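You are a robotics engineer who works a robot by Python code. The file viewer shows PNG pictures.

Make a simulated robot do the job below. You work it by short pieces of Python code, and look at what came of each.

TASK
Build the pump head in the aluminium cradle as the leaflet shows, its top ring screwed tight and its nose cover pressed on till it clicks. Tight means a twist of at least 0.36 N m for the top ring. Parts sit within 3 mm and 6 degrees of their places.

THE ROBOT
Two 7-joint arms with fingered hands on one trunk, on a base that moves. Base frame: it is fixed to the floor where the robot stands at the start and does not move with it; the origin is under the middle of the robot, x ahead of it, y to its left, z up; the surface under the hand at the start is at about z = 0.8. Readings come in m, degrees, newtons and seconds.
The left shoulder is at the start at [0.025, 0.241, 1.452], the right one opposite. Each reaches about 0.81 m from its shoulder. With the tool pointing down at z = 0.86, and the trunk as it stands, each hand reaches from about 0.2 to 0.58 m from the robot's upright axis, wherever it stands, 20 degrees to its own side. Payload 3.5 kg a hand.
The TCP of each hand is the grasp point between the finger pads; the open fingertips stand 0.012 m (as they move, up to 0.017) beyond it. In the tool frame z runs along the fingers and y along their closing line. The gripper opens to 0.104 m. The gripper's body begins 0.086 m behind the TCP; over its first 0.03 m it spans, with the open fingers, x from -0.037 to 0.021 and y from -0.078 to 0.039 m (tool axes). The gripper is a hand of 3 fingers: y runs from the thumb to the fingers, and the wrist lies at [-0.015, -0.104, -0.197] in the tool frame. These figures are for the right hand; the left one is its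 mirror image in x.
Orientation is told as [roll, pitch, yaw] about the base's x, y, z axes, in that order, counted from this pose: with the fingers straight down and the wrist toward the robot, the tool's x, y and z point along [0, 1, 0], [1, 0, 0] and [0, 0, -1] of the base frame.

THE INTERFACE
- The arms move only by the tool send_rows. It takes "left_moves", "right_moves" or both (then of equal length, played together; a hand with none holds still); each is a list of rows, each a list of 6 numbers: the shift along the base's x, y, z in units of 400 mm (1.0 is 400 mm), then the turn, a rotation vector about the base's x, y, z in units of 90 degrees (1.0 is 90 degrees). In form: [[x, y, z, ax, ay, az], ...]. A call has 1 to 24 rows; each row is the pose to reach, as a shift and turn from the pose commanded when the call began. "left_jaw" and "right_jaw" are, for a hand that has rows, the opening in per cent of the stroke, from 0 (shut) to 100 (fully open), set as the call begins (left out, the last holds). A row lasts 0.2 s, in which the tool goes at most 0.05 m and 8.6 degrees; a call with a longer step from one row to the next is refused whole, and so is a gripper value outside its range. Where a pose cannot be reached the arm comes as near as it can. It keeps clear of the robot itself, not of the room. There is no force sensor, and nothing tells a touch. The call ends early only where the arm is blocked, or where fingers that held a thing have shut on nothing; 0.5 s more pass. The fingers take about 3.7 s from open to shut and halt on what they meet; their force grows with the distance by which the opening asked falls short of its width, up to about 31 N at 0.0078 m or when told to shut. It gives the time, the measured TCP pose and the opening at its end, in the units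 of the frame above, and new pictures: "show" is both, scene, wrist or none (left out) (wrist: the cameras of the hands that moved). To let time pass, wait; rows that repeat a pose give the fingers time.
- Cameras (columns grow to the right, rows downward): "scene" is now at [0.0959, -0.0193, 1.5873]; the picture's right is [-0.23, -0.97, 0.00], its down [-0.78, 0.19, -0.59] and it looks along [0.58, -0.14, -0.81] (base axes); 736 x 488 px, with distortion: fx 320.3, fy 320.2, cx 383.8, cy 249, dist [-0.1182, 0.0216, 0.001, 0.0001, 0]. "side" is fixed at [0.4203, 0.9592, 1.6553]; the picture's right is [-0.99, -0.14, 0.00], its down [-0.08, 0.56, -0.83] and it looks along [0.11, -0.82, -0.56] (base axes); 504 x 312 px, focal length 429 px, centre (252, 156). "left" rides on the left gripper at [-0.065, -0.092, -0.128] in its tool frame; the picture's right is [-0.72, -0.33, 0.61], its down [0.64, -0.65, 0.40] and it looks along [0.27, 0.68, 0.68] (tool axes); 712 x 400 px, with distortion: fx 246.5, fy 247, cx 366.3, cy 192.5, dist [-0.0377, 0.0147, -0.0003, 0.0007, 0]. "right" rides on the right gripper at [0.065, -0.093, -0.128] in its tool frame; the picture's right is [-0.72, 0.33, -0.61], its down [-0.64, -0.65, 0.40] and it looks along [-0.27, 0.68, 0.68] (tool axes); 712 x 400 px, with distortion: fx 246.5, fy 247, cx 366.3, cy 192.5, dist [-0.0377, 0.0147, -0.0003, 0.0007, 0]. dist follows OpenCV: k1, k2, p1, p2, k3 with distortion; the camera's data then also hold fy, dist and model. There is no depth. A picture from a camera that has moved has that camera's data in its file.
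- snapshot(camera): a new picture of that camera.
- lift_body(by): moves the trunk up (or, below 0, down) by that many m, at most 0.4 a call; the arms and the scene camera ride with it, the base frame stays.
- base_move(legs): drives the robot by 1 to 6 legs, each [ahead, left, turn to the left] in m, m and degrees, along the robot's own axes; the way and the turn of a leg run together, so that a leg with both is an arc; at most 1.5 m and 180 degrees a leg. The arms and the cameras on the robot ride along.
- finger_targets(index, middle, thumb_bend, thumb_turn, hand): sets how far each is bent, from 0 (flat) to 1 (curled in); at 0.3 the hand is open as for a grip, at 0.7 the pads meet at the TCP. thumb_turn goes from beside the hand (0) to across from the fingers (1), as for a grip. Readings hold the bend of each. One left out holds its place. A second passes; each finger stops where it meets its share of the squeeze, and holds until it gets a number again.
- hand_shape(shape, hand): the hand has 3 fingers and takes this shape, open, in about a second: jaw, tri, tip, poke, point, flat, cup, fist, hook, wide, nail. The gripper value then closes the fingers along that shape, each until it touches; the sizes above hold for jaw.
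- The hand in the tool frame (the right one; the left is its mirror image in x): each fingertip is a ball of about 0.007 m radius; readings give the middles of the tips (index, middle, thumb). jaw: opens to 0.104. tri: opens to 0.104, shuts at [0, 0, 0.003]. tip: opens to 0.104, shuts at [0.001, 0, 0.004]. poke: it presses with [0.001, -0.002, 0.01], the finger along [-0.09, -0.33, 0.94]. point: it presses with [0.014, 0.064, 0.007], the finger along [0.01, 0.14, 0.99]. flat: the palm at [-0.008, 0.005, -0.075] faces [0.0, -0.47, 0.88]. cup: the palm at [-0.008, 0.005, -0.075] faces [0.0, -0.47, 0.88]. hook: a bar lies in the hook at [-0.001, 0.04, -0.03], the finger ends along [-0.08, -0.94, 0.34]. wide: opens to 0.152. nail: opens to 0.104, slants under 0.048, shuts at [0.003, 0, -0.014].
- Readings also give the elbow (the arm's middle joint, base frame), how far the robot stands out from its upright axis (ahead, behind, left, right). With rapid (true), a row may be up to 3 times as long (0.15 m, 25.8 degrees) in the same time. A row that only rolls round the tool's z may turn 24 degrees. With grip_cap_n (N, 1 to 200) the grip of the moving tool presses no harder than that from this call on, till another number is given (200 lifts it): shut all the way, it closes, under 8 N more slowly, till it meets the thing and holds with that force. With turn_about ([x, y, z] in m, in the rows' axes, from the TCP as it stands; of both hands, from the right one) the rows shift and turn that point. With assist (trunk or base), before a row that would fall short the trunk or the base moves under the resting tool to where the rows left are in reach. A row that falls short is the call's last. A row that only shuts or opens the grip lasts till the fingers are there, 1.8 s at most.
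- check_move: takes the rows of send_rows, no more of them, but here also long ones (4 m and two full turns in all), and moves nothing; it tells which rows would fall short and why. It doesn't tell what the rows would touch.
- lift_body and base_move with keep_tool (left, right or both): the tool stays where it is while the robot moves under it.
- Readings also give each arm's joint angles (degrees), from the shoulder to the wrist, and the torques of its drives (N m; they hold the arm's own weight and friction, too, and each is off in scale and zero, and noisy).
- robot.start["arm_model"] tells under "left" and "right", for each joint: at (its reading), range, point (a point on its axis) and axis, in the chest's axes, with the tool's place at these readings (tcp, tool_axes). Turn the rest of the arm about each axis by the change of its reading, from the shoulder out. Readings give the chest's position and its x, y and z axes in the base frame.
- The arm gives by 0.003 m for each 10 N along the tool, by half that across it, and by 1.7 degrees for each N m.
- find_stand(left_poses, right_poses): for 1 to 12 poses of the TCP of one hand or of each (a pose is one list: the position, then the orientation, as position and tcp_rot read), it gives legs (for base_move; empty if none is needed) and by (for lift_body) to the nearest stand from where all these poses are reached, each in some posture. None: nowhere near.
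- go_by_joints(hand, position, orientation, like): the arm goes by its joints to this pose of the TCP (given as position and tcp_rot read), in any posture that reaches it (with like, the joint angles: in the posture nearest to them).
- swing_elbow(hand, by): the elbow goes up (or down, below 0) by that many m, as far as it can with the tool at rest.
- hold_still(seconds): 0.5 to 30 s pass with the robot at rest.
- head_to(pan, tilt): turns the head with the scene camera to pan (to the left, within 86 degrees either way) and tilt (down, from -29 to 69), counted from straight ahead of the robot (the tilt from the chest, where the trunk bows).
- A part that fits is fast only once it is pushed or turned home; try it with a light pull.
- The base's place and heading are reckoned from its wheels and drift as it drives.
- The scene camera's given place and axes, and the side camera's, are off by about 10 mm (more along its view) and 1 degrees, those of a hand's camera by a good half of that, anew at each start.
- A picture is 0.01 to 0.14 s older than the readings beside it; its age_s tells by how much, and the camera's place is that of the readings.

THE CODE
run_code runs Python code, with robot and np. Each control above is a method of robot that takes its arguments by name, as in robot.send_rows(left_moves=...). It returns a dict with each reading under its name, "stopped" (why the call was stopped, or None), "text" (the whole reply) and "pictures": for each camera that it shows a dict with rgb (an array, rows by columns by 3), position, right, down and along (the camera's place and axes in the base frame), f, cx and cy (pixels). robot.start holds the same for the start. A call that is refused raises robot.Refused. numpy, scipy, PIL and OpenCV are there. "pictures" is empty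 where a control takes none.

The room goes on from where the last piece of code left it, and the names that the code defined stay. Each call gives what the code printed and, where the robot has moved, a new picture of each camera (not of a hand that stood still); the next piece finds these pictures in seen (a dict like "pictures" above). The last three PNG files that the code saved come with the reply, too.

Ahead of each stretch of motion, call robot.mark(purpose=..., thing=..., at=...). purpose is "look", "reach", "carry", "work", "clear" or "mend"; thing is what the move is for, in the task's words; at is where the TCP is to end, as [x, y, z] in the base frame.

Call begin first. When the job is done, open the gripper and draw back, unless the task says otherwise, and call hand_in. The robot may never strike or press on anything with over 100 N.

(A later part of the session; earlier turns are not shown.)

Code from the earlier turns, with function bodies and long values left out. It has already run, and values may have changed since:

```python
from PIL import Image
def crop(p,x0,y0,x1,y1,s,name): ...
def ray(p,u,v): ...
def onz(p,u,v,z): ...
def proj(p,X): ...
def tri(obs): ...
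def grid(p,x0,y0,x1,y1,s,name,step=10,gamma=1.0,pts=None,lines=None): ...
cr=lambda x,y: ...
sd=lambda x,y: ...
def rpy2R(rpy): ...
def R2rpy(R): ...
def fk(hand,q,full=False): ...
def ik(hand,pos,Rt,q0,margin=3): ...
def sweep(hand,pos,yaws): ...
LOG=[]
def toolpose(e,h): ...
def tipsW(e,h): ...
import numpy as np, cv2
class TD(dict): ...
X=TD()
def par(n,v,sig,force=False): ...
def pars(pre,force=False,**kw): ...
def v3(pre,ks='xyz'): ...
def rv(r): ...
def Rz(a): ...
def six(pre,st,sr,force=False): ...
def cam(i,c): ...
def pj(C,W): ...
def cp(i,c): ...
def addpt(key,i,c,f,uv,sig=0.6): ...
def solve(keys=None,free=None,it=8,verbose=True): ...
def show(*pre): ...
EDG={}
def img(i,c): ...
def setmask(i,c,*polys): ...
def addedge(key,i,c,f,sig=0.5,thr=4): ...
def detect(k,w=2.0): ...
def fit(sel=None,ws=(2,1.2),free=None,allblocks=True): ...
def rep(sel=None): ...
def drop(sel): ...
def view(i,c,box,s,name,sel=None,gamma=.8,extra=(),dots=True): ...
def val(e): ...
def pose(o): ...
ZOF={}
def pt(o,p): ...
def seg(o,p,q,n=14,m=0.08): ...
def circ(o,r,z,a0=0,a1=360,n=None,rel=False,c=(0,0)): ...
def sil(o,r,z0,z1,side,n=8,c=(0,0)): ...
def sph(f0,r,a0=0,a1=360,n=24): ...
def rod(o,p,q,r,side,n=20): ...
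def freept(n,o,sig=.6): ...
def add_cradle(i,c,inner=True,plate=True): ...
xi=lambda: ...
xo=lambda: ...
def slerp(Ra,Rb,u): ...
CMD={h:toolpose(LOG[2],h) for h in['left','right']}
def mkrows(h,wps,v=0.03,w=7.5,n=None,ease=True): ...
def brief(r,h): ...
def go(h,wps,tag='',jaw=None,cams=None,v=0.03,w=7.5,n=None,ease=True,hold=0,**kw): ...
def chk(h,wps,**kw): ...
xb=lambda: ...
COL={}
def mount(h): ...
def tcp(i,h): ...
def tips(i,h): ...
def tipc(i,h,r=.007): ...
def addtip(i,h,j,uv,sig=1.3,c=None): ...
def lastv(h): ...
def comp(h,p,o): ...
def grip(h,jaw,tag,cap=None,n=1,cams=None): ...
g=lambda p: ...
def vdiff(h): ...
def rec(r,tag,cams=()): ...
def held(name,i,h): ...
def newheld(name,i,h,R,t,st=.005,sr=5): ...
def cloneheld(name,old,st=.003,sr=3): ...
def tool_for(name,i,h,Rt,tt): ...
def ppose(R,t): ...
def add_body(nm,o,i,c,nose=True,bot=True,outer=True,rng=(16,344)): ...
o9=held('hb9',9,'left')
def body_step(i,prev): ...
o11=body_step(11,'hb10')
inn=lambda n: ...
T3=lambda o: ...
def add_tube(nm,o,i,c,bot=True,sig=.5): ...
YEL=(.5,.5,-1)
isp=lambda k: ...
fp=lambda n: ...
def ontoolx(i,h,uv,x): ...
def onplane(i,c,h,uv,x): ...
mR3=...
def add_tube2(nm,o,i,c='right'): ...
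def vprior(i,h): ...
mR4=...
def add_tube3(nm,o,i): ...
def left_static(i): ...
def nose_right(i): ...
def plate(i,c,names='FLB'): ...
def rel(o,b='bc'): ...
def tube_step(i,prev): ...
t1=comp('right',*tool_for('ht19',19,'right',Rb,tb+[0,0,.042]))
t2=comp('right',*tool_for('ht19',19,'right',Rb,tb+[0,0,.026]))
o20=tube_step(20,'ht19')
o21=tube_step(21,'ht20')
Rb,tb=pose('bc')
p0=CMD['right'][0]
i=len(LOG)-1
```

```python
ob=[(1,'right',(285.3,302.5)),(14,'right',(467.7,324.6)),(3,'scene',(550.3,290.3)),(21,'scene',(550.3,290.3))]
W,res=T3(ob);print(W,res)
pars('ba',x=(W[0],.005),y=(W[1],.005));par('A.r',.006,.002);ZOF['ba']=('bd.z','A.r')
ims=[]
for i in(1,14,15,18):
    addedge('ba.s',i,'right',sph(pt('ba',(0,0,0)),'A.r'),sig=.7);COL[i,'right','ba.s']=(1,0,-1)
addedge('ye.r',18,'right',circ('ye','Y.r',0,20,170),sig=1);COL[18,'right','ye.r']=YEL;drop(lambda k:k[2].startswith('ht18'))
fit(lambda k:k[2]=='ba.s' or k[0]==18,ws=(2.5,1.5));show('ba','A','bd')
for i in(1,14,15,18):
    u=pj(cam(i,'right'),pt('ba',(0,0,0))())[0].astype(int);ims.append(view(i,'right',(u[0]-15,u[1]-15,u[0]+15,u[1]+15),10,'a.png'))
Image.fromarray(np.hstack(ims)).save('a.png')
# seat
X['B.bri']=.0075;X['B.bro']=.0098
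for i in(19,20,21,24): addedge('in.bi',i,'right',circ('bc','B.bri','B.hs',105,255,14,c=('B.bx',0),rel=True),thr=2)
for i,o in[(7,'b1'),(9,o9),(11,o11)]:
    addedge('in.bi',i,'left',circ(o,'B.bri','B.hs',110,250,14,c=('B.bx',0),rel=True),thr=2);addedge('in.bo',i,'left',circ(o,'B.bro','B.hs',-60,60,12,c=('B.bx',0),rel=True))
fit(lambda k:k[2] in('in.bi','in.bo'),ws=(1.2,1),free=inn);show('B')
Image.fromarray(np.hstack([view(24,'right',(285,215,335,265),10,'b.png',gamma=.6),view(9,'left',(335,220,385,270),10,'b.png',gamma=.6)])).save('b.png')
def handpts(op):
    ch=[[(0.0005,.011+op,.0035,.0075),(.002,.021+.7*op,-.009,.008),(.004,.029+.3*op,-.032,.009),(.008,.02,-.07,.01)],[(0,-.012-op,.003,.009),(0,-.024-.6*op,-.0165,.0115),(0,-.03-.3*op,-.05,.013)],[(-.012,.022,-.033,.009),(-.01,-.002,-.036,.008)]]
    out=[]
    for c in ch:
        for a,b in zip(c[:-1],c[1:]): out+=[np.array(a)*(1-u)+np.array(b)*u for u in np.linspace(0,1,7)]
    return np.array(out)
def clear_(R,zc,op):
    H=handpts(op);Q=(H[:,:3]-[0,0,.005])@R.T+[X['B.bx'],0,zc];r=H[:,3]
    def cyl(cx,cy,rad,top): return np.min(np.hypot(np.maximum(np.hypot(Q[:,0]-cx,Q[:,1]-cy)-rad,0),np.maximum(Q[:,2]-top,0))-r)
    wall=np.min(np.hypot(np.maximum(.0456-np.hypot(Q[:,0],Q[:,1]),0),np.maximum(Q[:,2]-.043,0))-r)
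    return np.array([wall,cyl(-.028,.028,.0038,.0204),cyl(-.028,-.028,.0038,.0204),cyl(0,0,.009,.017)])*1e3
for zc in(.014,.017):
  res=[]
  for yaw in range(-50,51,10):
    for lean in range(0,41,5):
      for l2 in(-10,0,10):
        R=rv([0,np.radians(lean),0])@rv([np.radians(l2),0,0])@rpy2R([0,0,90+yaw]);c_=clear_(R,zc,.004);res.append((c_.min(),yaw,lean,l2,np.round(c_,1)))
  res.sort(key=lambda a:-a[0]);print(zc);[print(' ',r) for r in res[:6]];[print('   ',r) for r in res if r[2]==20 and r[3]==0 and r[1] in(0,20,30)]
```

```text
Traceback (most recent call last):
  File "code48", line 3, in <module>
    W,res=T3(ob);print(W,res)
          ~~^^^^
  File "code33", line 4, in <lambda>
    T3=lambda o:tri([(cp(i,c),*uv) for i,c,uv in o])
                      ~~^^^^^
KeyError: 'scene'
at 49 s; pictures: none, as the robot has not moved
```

```python
ob=[(1,'right',(285.3,302.5)),(14,'right',(467.7,324.6)),(3,'scene',(550.3,290.3))]
W,res=T3(ob);print(W,res)
pars('ba',x=(W[0],.005),y=(W[1],.005));par('A.r',.006,.002);ZOF['ba']=('bd.z','A.r')
ims=[]
for i in(1,14,15,18):
    addedge('ba.s',i,'right',sph(pt('ba',(0,0,0)),'A.r'),sig=.7);COL[i,'right','ba.s']=(1,0,-1)
setmask(18,'right',mR4);addedge('ye.r',18,'right',circ('ye','Y.r',0,20,170),sig=1);COL[18,'right','ye.r']=YEL;drop(lambda k:k[2].startswith('ht18'))
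fit(lambda k:k[2]=='ba.s' or k[0]==18,ws=(2.5,1.5));show('ba','A','bd')
for i in(1,14,15,18):
    u=pj(cam(i,'right'),pt('ba',(0,0,0))())[0].astype(int);ims.append(view(i,'right',(u[0]-15,u[1]-15,u[0]+15,u[1]+15),10,'a.png'))
Image.fromarray(np.hstack(ims)).save('a.png')
X['B.bri']=.0075;X['B.bro']=.0098
for i in(19,20,21,24): addedge('in.bi',i,'right',circ('bc','B.bri','B.hs',105,255,14,c=('B.bx',0),rel=True),thr=2)
for i,o in[(7,'b1'),(9,o9),(11,o11)]:
    addedge('in.bi',i,'left',circ(o,'B.bri','B.hs',110,250,14,c=('B.bx',0),rel=True),thr=2);addedge('in.bo',i,'left',circ(o,'B.bro','B.hs',-60,60,12,c=('B.bx',0),rel=True))
fit(lambda k:k[2] in('in.bi','in.bo'),ws=(1.2,1),free=inn);show('B')
Image.fromarray(np.hstack([view(24,'right',(285,215,335,265),10,'b.png',gamma=.6),view(9,'left',(335,220,385,270),10,'b.png',gamma=.6)])).save('b.png')
def handpts(op):
    ch=[[(0.0005,.011+op,.0035,.0075),(.002,.021+.7*op,-.009,.008),(.004,.029+.3*op,-.032,.009),(.008,.02,-.07,.01)],[(0,-.012-op,.003,.009),(0,-.024-.6*op,-.0165,.0115),(0,-.03-.3*op,-.05,.013)],[(-.012,.022,-.033,.009),(-.01,-.002,-.036,.008)]]
    out=[]
    for c in ch:
        for a,b in zip(c[:-1],c[1:]): out+=[np.array(a)*(1-u)+np.array(b)*u for u in np.linspace(0,1,7)]
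    return np.array(out)
def clear_(R,zc,op):
    H=handpts(op);Q=(H[:,:3]-[0,0,.005])@R.T+[X['B.bx'],0,zc];r=H[:,3]
    def cyl(cx,cy,rad,top): return np.min(np.hypot(np.maximum(np.hypot(Q[:,0]-cx,Q[:,1]-cy)-rad,0),np.maximum(Q[:,2]-top,0))-r)
    wall=np.min(np.hypot(np.maximum(.0456-np.hypot(Q[:,0],Q[:,1]),0),np.maximum(Q[:,2]-.043,0))-r)
    return np.array([wall,cyl(-.028,.028,.0038,.0204),cyl(-.028,-.028,.0038,.0204),cyl(0,0,.009,.017)])*1e3
for zc in(.014,.017):
  res=[]
  for yaw in range(-50,51,10):
    for lean in range(0,41,5):
      for l2 in(-10,0,10):
        R=rv([0,np.radians(lean),0])@rv([np.radians(l2),0,0])@rpy2R([0,0,90+yaw]);c_=clear_(R,zc,.004);res.append((round(c_.min(),1),yaw,lean,l2,np.round(c_,1)))
  res.sort(key=lambda a:-a[0]);print(zc);[print(' ',r) for r in res[:6]];[print('   ',r) for r in res if r[2] in(20,30) and r[3]==0 and r[1] in(0,10,30)]
```

```text
[ 0.4747 -0.6173  0.8178] [array([-0.3,  0.1]), array([-0.3, -0.1]), array([ 0.2, -0.2])]
n 6448 params 359 med|r| 0.25
n 6457 params 359 med|r| 0.25
ba x=475.25(0.56) y=-618.62(0.68)
A r=5.18(0.11)
bd z=811.58(0.60)
n 228 params 11 med|r| 0.2
n 237 params 11 med|r| 0.22
B ro=49.64(0.06) ri=45.59(0.05) h=43.47(0.14) L=110.58(0.12) nw=9.21(0.02) nh=23.52(0.12) sw=9.08(0.17) ni=6.61(0.02) hf=2.07(0.82) hs=9.31(0.33) bx=-24.91(0.14) bro=10.20(0.20) bri=7.30(0.25) cro=12.50(0.00) cri=10.07(0.10) hc=7.07(0.26) hx=91.67(0.20) Li=106.00(0.00) pr=39.60(0.33) ph=20.79(0.43) cx=-0.01(0.19)
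0.014
  (np.float64(2.4), -40, 30, -10, array([2.4, 7.5, 3.9, 4. ]))
  (np.float64(2.4), -40, 40, 0, array([2.6, 8.4, 2.5, 2.4]))
  (np.float64(2.1), -40, 35, -10, array([2.1, 7.3, 4. , 4.2]))
  (np.float64(1.7), -30, 30, -10, array([2.2, 4.4, 1.7, 6.8]))
  (np.float64(1.7), 30, 30, 0, array([2. , 2.3, 5.1, 1.7]))
  (np.float64(1.6), -30, 25, -10, array([1.8, 4.4, 1.6, 6.6]))
    (np.float64(1.7), 30, 30, 0, array([2. , 2.3, 5.1, 1.7]))
    (np.float64(-1.1), 30, 20, 0, array([-1.1,  2.2,  5.1,  2.5]))
    (np.float64(-1.4), 10, 30, 0, array([ 4.8, -1.4, -0.1,  7.5]))
    (np.float64(-1.8), 10, 20, 0, array([ 1.8, -1.8, -0.9,  8.3]))
    (np.float64(-2.3), 0, 30, 0, array([ 4.1, -1.2, -2.3, 10. ]))
    (np.float64(-3.0), 0, 20, 0, array([ 2.4, -1.9, -3. , 10.8]))
0.017
  (np.float64(2.5), -40, 30, -10, array([2.5, 7.5, 4.9, 4. ]))
  (np.float64(2.5), -40, 35, -10, array([2.5, 7.3, 5. , 4.2]))
  (np.float64(2.4), -40, 40, 0, array([2.7, 8.4, 4. , 2.4]))
  (np.float64(2.3), -30, 30, -10, array([2.3, 4.4, 2.8, 6.8]))
  (np.float64(2.0), -30, 25, -10, array([2. , 4.4, 2.8, 6.6]))
  (np.float64(2.0), 30, 30, 0, array([2. , 3.7, 5.1, 2.3]))
    (np.float64(2.0), 30, 30, 0, array([2. , 3.7, 5.1, 2.3]))
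    (np.float64(0.2), 10, 30, 0, array([4.9, 0.2, 0.2, 8.1]))
    (np.float64(-0.3), 10, 20, 0, array([ 2.1, -0.1, -0.3,  8.7]))
    (np.float64(-1.0), 30, 20, 0, array([-1. ,  3.5,  5.1,  3. ]))
    (np.float64(-1.4), 0, 30, 0, array([ 4.1, -0. , -1.4, 10.6]))
    (np.float64(-1.8), 0, 20, 0, array([ 2.4, -0.4, -1.8, 11.1]))
at 49 s; pictures: a.png, b.png
```

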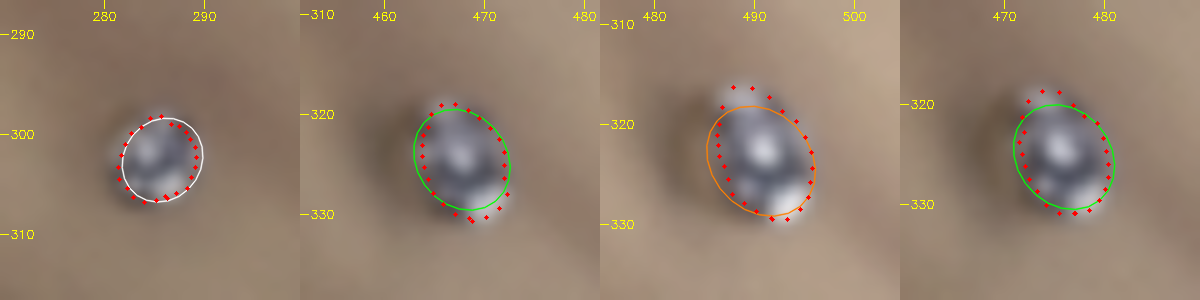

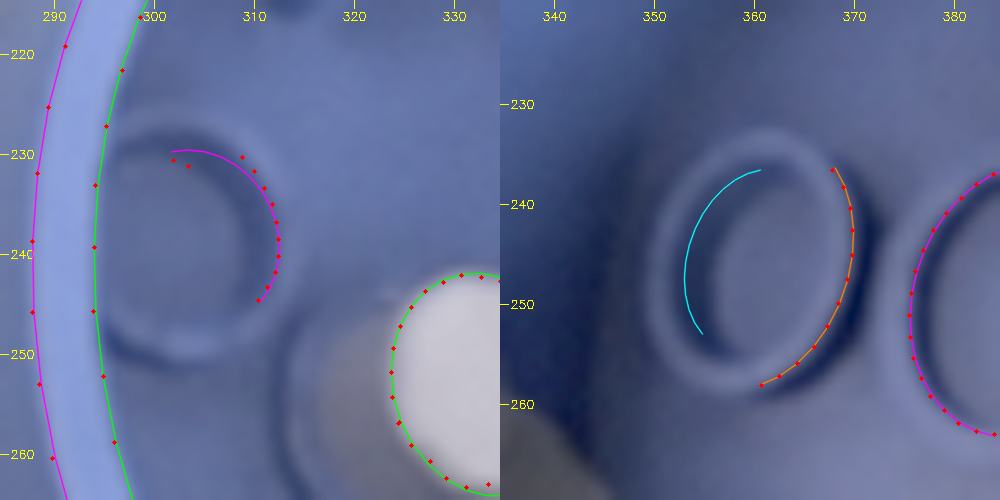

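```python
drop(lambda k:k[2] in('in.bi','in.bo'))
print(T3([(1,'right',(274.3,325)),(14,'right',(468.5,352.7))]))
Rg=rpy2R([0,0,40]);pb=pt('ba',(0,0,0))();pg=np.array([pb[0],pb[1],X['bd.z']+.0115])
wps=[([.57,-.32,.90],[0,0,-3]),([.49,-.56,.885],[0,0,32]),(pg+[0,0,.022],Rg)]
chk('right',wps,v=.04)
robot.mark(purpose='reach',thing='steel ball',at=list(map(float,pg)))
e=go('right',wps,'R above ball',jaw=25,v=0.04,cams=['right','scene','left'],hold=1)
i=len(LOG)-1;setmask(i,'right',mR3);addedge('ba.s',i,'right',sph(pt('ba',(0,0,0)),'A.r'),sig=.7);COL[i,'right','ba.s']=(1,0,-1)
addedge('sl.in',i,'right',circ('sl','S.ri','S.h',n=36));addedge('sl.bot',i,'right',circ('sl','S.ro',0,-80,80,18,rel=True))
addedge('ye.r',i,'right',circ('ye','Y.r',0,20,340),sig=1);COL[i,'right','ye.r']=YEL
view(i,'right',(230,100,470,330),5,'a.png',extra=tipc(i,'right'));grid(LOG[i]['pictures']['scene'],335,280,435,365,10,'b.png');
```

```text
(array([ 0.4464, -0.6119,  0.8185]), [array([ 0., -0.]), array([0. , 0.1])])
every row is in reach
right fingertips at the last pose, as now bent (base frame): [[0.488, -0.606, 0.841], [0.476, -0.628, 0.892], [0.458, -0.631, 0.842]]
# 25 R above ball stopped: None
t 52.1 pos [0.4745, -0.6171, 0.8444] rot [0.0, 0.0, 40.0] w 0.0224 bend [0.59, 0.93, 0.61, 1.0]
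 tips [[0.0001, 0.0204, 0.0034], [-0.0091, -0.004, -0.0469], [-0.0009, -0.0213, 0.0031]] 
 q [12.7, 70.8, -39.8, 72.0, 124.8, -47.2, -90.8] tau [6.27, 11.47, 5.16, 1.15, 0.37, -0.09, 0.04] chest [0.277, -0.0696, 1.3124]
 cmd [ 0.4753 -0.6186  0.8451] [ 0.  0. 40.]
["right joints allow a turn about the tool's z of: [30.0, -110.0]"]
at 52 s; pictures: scene, right, side, a.png, b.png
```

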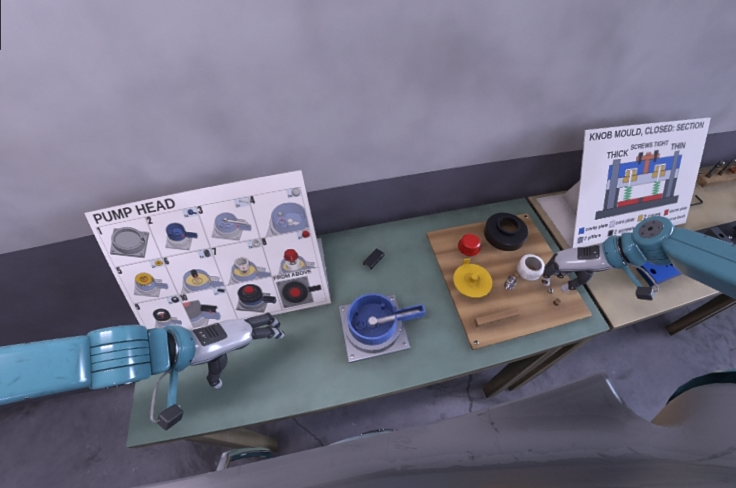

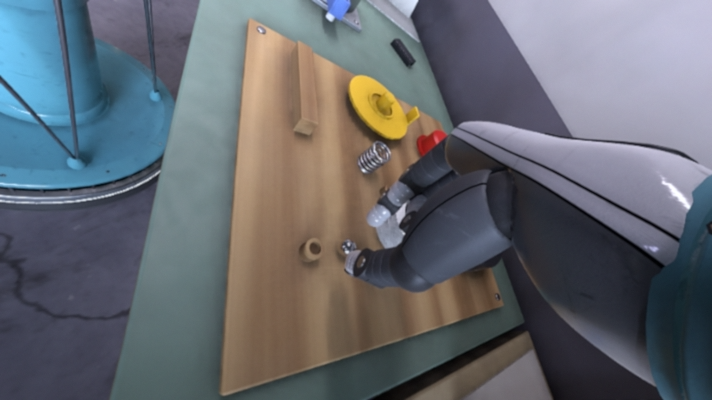

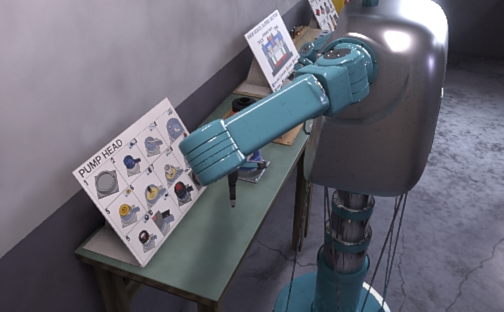

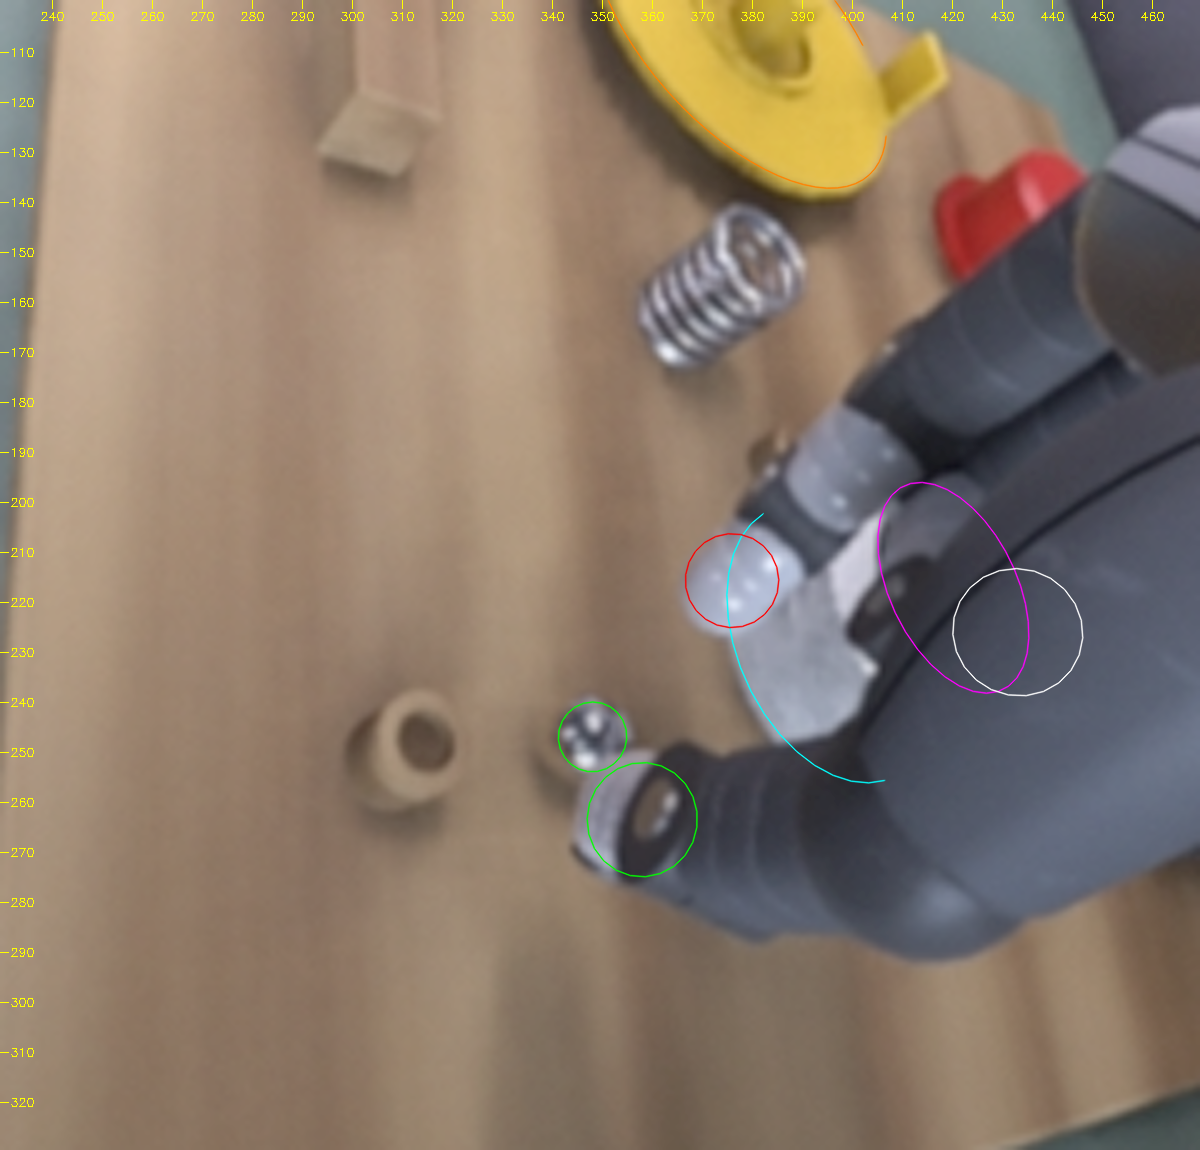

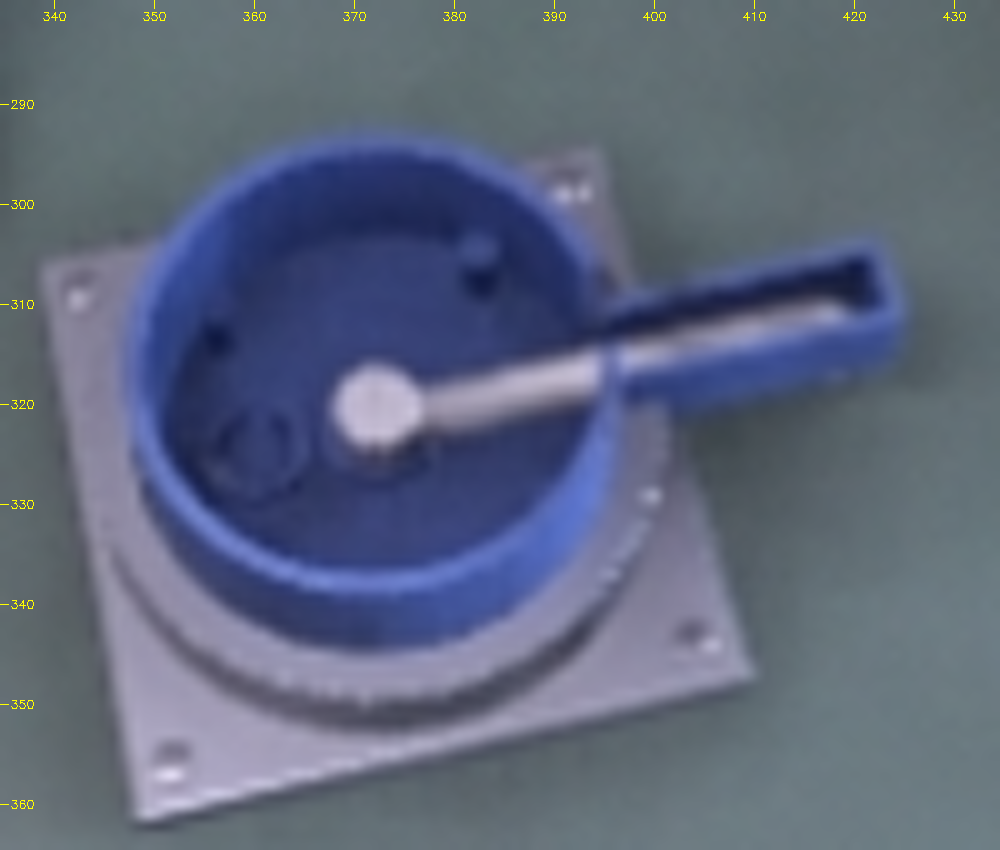

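```python
par('Y.t',.003,.002)
def discedge(o,a0=20,a1=340):
    an=np.radians(np.linspace(a0,a1,max(6,int((a1-a0)/5))))
    def f(ct):
        R,t=pose(o);d=R.T@(ct-t);Q=X['Y.r']*np.c_[np.cos(an),np.sin(an),0*an]
        near=((d[:2]-Q[:,:2])*Q[:,:2]).sum(1)>0;Q[near,2]=-X['Y.t']
        return Q@R.T+t
    return f
for k in list(EDG):
    if k[2]=='ye.r':
        rg={14:(20,190),15:(20,150),18:(20,170)}.get(k[0],(20,340));EDG[k]=(discedge('ye',*rg),.7,4)
pars('Y',tw=(.008,.003),th=(.02,.005),tr=(.048,.003),ti=(.045,.003))
for i,a,b in[(1,(235,154.5),(244,163.3)),(2,(269.3,85.3),(281.5,96.5)),(25,(416,105.5),(419.7,115.3)),(18,(405,146.5),(414,156))]:
    addpt('ye.t1',i,'right',pt('ye',('Y.tr','Y.tw','Y.th')),np.array(a));addpt('ye.t2',i,'right',pt('ye',('Y.tr','-Y.tw','Y.th')),np.array(b))
for i in(1,2):
    addedge('ye.pt',i,'right',circ('ye','Y.pr','Y.ph',-70,70,12,rel=True),sig=1)
    for s_ in(-1,1): addedge('ye.ps%d'%s_,i,'right',sil('ye','Y.pr',.001,.007,s_,5))
    addedge('ye.pb',i,'right',circ('ye','Y.pr',0,0,85,8,rel=True))
drop(lambda k:k[0]==25 and k[2]=='sl.in');addtip(25,'right',0,(375.3,216.7),.8)
freept('peg',[(1,'right',(274.3,325)),(14,'right',(468.5,352.7)),(25,'right',(314.8,248))],.4)
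add_body('bc','bc',25,'scene',bot=False,nose=False,outer=False);addedge('ts.top',25,'scene',circ('ts','U.hr','U.hh',40,320,20));addedge('ye.r',25,'scene',discedge('ye'),sig=.7);COL[25,'scene','ye.r']=YEL
fit(lambda k:k[0]==25 or k[2].startswith('ye.'),ws=(2.5,1.5,1.2));show('mright','T','bd','ba','A','ye','Y','v25right');print(rel('ts'))
p,R=tcp(25,'right');print(R.T@(pt('ba',(0,0,0))()-p))
view(25,'right',(290,65,450,270),5,'a.png');view(2,'right',(170,70,300,180),8,'b.png');
```

```text
n 6780 params 379 med|r| 0.25
n 6775 params 379 med|r| 0.25
n 6775 params 379 med|r| 0.25
mright x=-5.62(0.30) y=5.61(0.30) z=-0.07(0.46) a=-0.33(0.05) b=-0.33(0.06) c=-0.10(0.04)
T z=800.41(0.51)
bd z=811.82(0.50)
ba x=475.75(0.46) y=-618.08(0.43)
A r=5.22(0.09)
ye x=585.36(0.36) y=-470.47(0.30) z=822.97(0.48) c=-15.07(0.37) a=0.29(0.16) b=-0.14(0.23)
Y r=44.79(0.09) pr=7.77(0.15) ph=15.53(0.53) rr=15.00(0.00) rh=3.00(0.00) t=2.72(0.32) tw=7.92(0.26) th=18.36(0.51) tr=47.88(0.59) ti=45.00(0.00)
v25right x=-0.97(0.38) y=0.98(0.40) z=0.89(0.36) a=-0.00(0.05) b=0.01(0.05) c=0.01(0.05)
(array([0.4, 1. , 2.6]), array([-0.11,  0.  ,  0.  ]))
[-0.0009  0.0002  0.0279]
at 52 s; pictures: a.png, b.png
```

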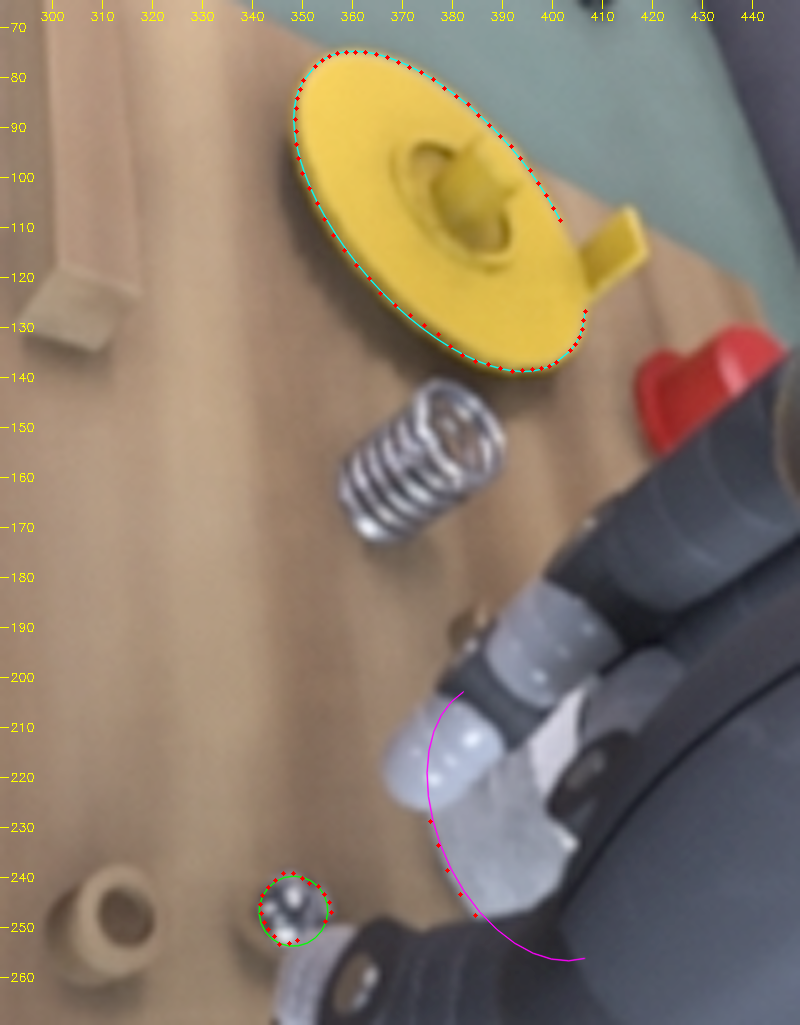

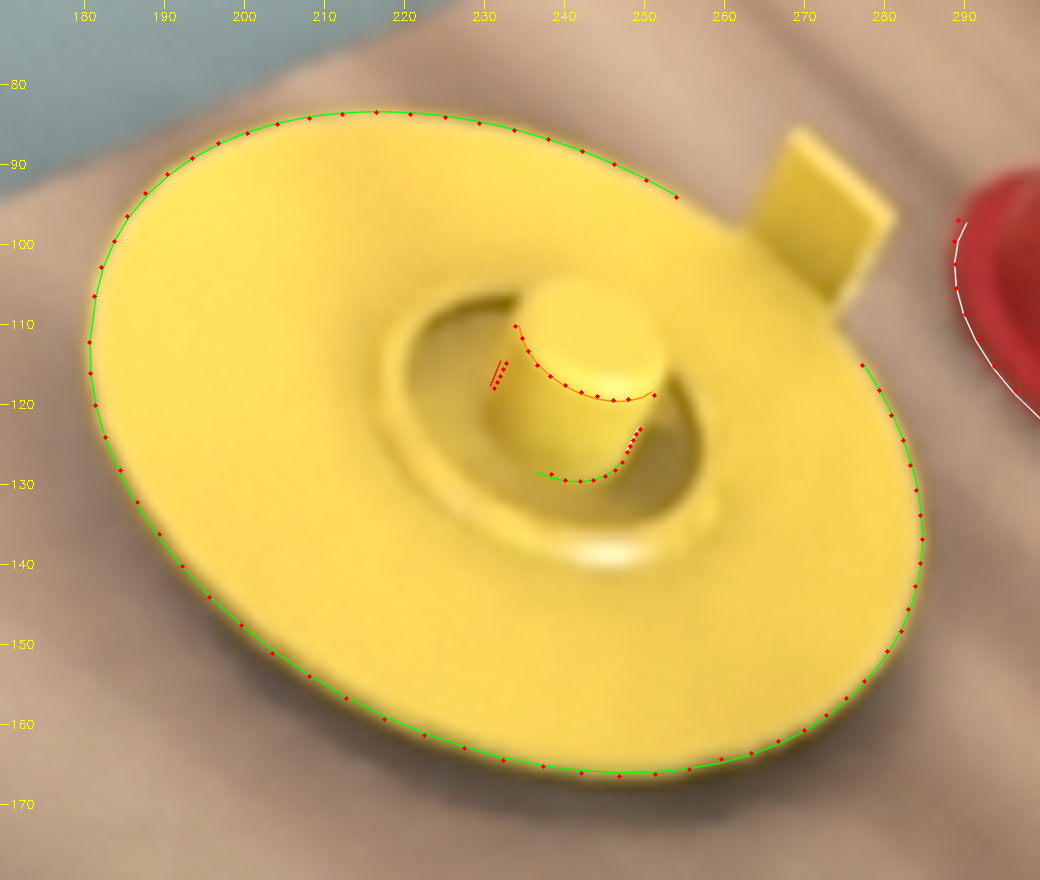

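```python
p0=CMD['right'][0]
e=go('right',[(p0+R@np.array([-.0008,.0004,.0228]),None)],'R at ball',v=0.006,cams=['right','scene'],hold=1)
def board_feats(i):
    addedge('ye.r',i,'right',discedge('ye'),sig=.7);COL[i,'right','ye.r']=YEL
i=len(LOG)-1;setmask(i,'right',mR3);addedge('ba.s',i,'right',sph(pt('ba',(0,0,0)),'A.r'),sig=.7);COL[i,'right','ba.s']=(1,0,-1);board_feats(i)
fit(lambda k:k[0]==i,ws=(2.5,1.5));p,R=tcp(i,'right');print(p,R.T@(pt('ba',(0,0,0))()-p))
view(i,'right',(320,190,420,290),10,'a.png',extra=tipc(i,'right'));view(i,'scene',(530,265,580,315),16,'b.png',extra=tipc(i,'right')+[sph(pt('ba',(0,0,0)),'A.r')]);
```

```text
# 26 R at ball stopped: None
t 53.4 pos [0.475, -0.6188, 0.8223] rot [-0.1, 0.1, 40.0] w 0.0224 bend [0.59, 0.93, 0.61, 1.0]
 tips [[0.0001, 0.0204, 0.0034], [-0.0091, -0.004, -0.0469], [-0.0009, -0.0213, 0.0031]] 
 q [13.7, 66.7, -40.0, 66.9, 123.4, -48.1, -93.3] tau [5.8, 11.33, 5.02, 0.81, 0.41, -0.2, 0.01] chest [0.277, -0.0697, 1.3124]
 cmd [ 0.4761 -0.6189  0.8223] [ 0.  0. 40.]
["right joints allow a turn about the tool's z of: [30.0, -100.0]"]
n 6863 params 385 med|r| 0.25
n 6860 params 385 med|r| 0.25
[ 0.475  -0.6191  0.822 ] [0.0002 0.0013 0.0049]
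at 53 s; pictures: scene, right, side, a.png, b.png
```

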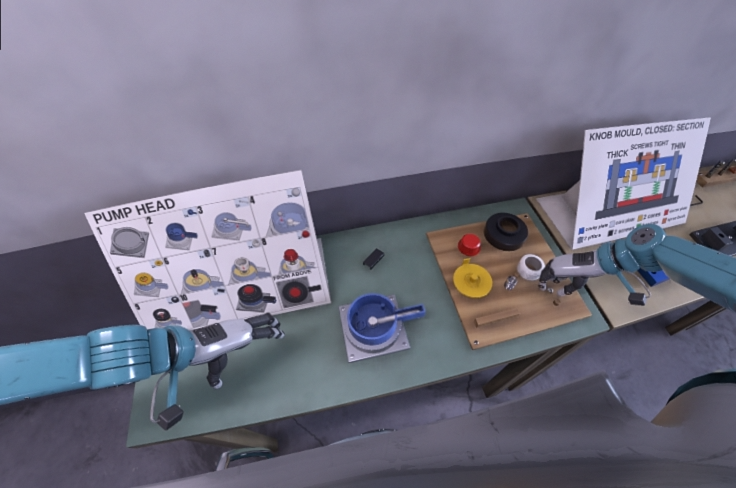

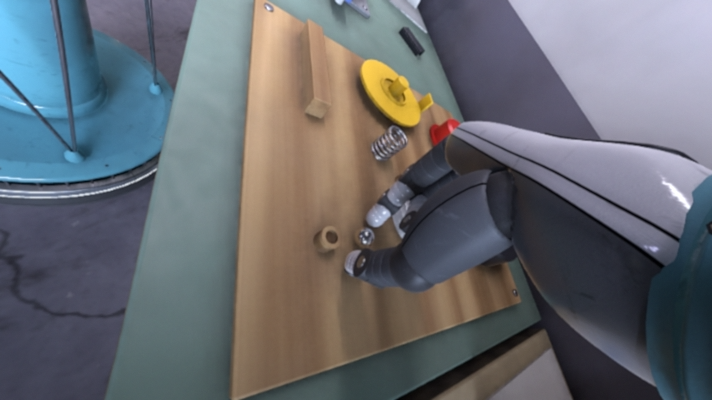

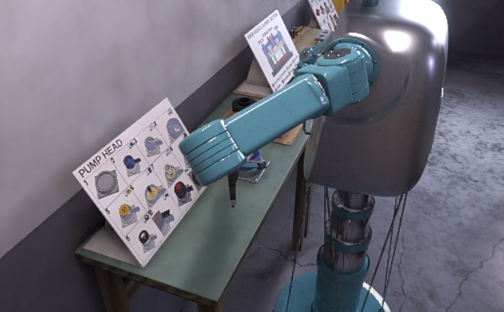

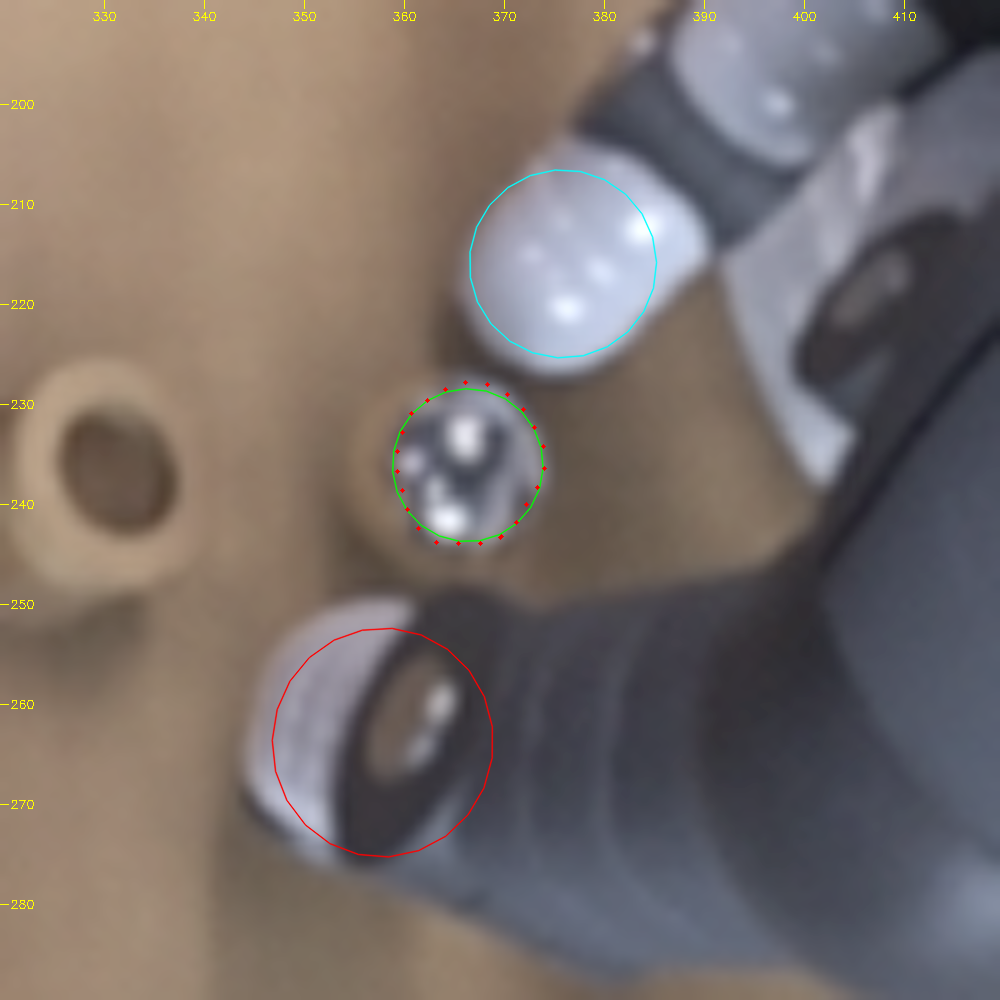

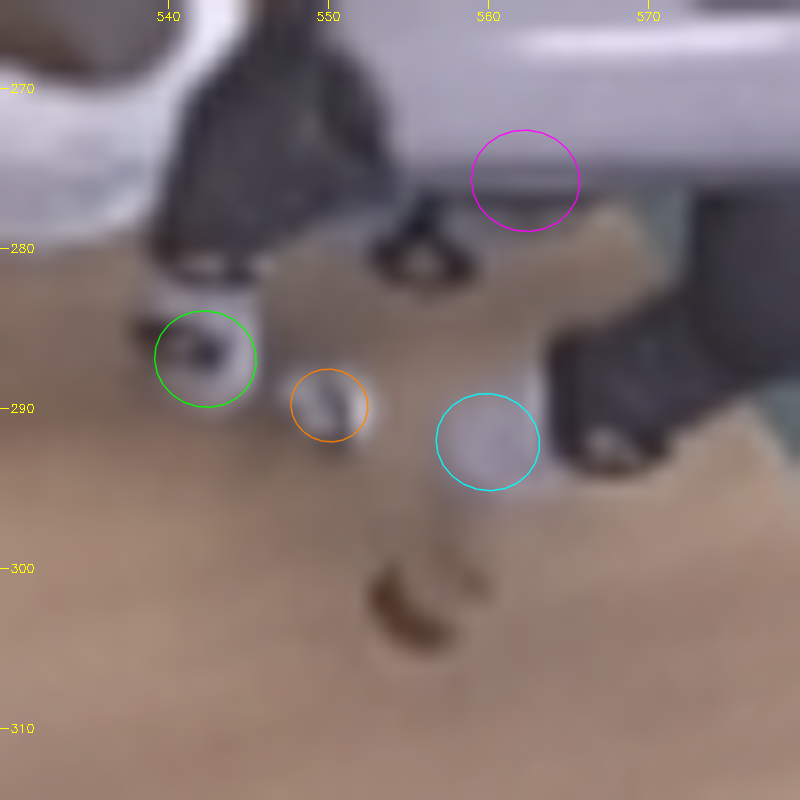

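```python
def enh(i,c,u,w,s=12,lines=()):
    im=LOG[i]['pictures'][c]['rgb'].astype(float);u=np.array(u).astype(int);sub=im[u[1]-w:u[1]+w,u[0]-w:u[0]+w]
    lo,hi=np.percentile(sub,[3,85]);im2=np.clip((im-lo)/(hi-lo)*220+10,0,255).astype(np.uint8)
    C=cam(i,c)
    return grid(im2,u[0]-w,u[1]-w,u[0]+w,u[1]+w,s,'tmp.jpg',lines=[pj(C,f(C[1])) for f in lines])
ims=[];ims2=[]
for i in(15,25,26):
    u=pj(cam(i,'right'),pt('ba',(0,0,0))())[0];ims.append(enh(i,'right',u,20,11));ims2.append(enh(i,'right',u,20,11,[circ('ba',.0075,-.006),circ('ba',.0075,-.003)]))
Image.fromarray(np.vstack([np.hstack(ims),np.hstack(ims2)])).save('a.png');show('peg')
```

```text
peg x=447.16(0.47) y=-612.32(0.42) z=818.32(0.62)
at 53 s; pictures: a.png
```

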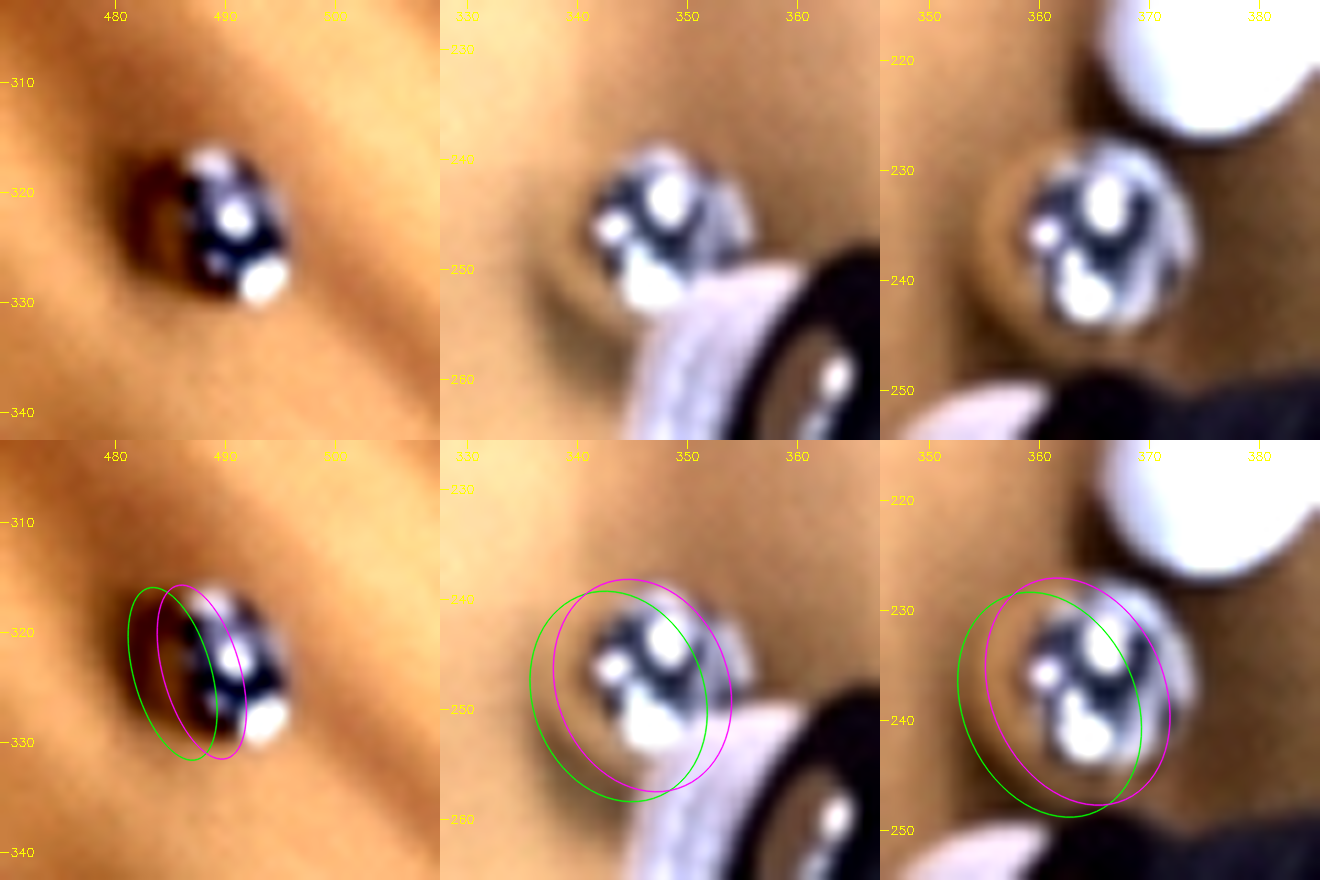

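```python
e=grip('right',0,'R grip ball',cap=6,cams=['right','scene'])
i=len(LOG)-1
view(i,'right',(320,190,420,290),10,'a.png',extra=tipc(i,'right')+[sph(pt('ba',(0,0,0)),.006)]);view(i,'scene',(530,265,580,315),16,'b.png',extra=tipc(i,'right')+[sph(pt('ba',(0,0,0)),.006)]);
```

```text
# 27 R grip ball stopped: None
t 54.8 pos [0.475, -0.6186, 0.8224] rot [-0.1, 0.2, 40.0] w 0.0085 bend [0.67, 0.96, 0.66, 1.0]
 tips [[0.001, 0.0101, 0.0044], [-0.0089, -0.0042, -0.0515], [-0.0002, -0.0145, 0.0032]] 
 q [13.7, 66.7, -40.0, 67.0, 123.4, -48.1, -93.3] tau [6.19, 11.02, 5.14, 0.87, 0.5, -0.16, -0.04] chest [0.277, -0.0697, 1.3124]
 cmd [ 0.4761 -0.6189  0.8223] [ 0.  0. 40.]
["right joints allow a turn about the tool's z of: [30.0, -100.0]"]
at 55 s; pictures: scene, right, side, a.png, b.png
```

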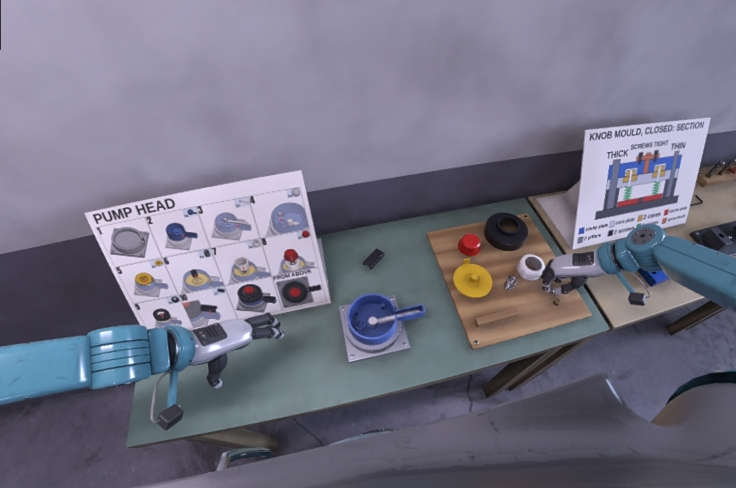

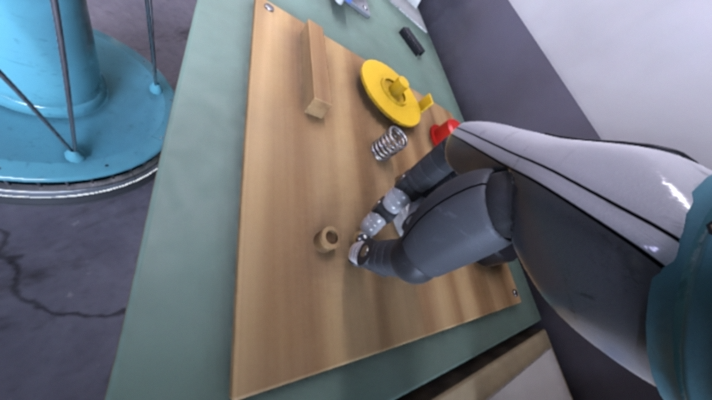

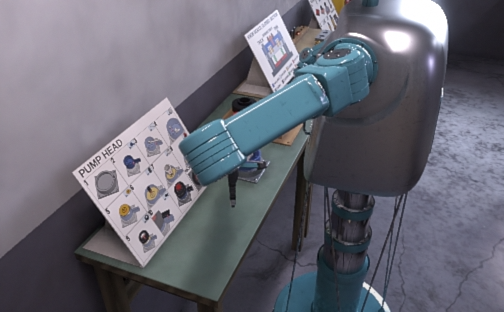

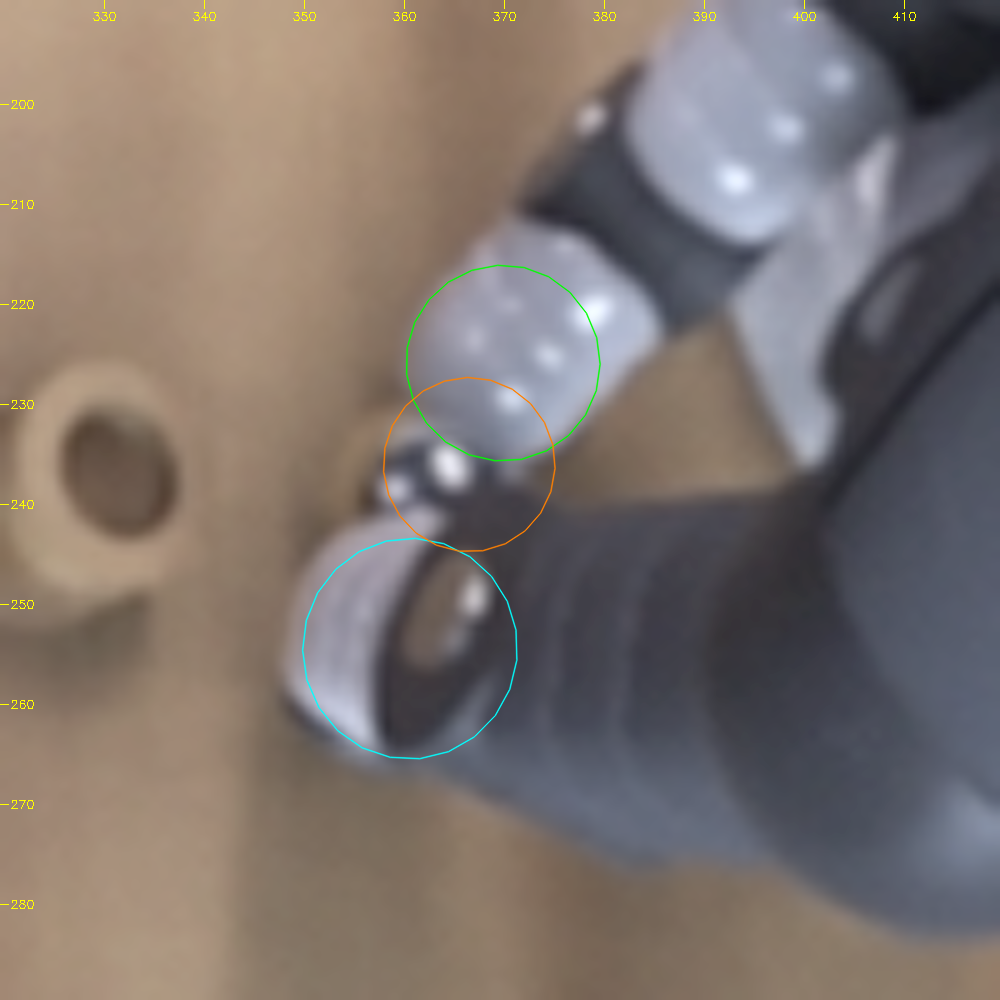

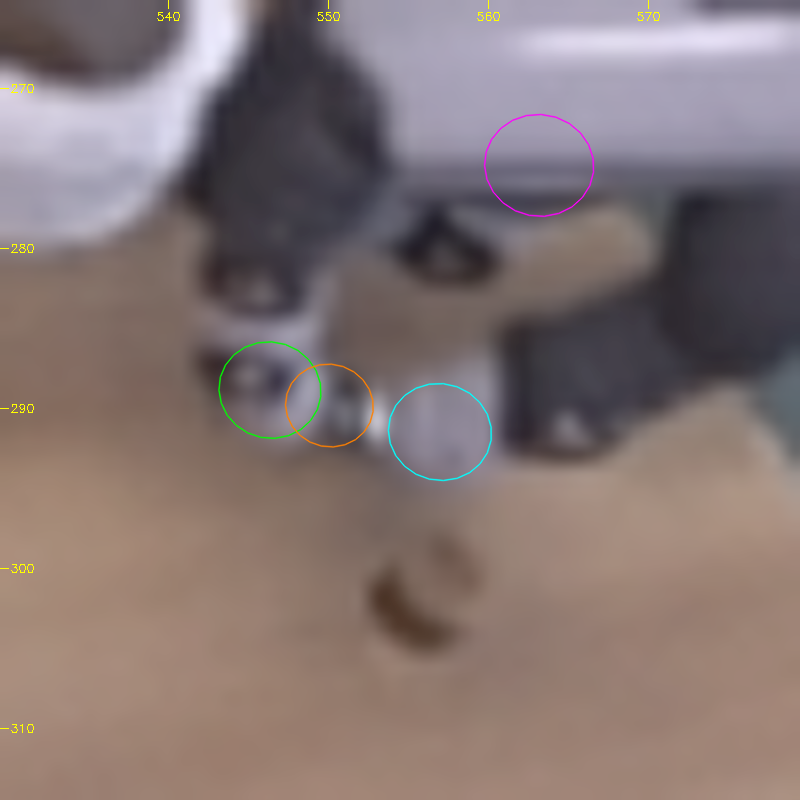

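```python
Rb,tb=pose('bc');X['B.bx']=-.0254;seat=tb+Rb@np.array([-.0254,0,0])
robot.mark(purpose='carry',thing='steel ball into its seat',at=[float(seat[0]),float(seat[1]),float(seat[2]+.022)])
p0=CMD['right'][0]
e=go('right',[(p0+[0,0,.016],None)],'R lift ball',v=0.008,cams=['right','scene'])
i=len(LOG)-1
view(i,'right',(320,190,420,290),10,'a.png',extra=tipc(i,'right'));view(i,'scene',(530,265,580,315),16,'b.png',extra=tipc(i,'right'));
Rs=Rb@rv([0,np.radians(27),0])@rpy2R([0,0,90+22]);print(R2rpy(Rs),clear_(Rb.T@Rs,.017,.004),[clear_(Rb.T@Rs,z,0)[0] for z in(.02,.03,.04,.05)])
chk('right',[(p0+[0,0,.07],None),(seat+[0,-.01,.07],Rs),(seat+[0,0,.02],Rs)],v=.04)
```

```text
# 28 R lift ball stopped: None
t 56.1 pos [0.4733, -0.6195, 0.8375] rot [-0.1, 0.2, 40.0] w 0.0085 bend [0.67, 1.0, 0.66, 1.0]
 tips [[0.001, 0.0101, 0.0044], [-0.0083, -0.0019, -0.059], [-0.0002, -0.0145, 0.0032]] 
 q [12.7, 69.5, -39.3, 70.6, 123.8, -47.5, -91.1] tau [5.73, 10.9, 5.14, 0.63, 0.39, -0.19, -0.01] chest [0.277, -0.0697, 1.3124]
 cmd [ 0.4761 -0.6189  0.8383] [ 0.  0. 40.]
["right joints allow a turn about the tool's z of: [30.0, -110.0]"]
[25.2872 -9.7918  5.3842] [1.8969 1.8828 2.672  5.2769] [np.float64(4.161907658040122), np.float64(4.768074654271986), np.float64(7.4237821827808625), np.float64(10.84994705473969)]
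every row is in reach
right fingertips at the last pose, as now bent (base frame): [[0.615, -0.191, 0.839], [0.597, -0.228, 0.89], [0.591, -0.195, 0.836]]
at 56 s; pictures: scene, right, side, a.png, b.png
```

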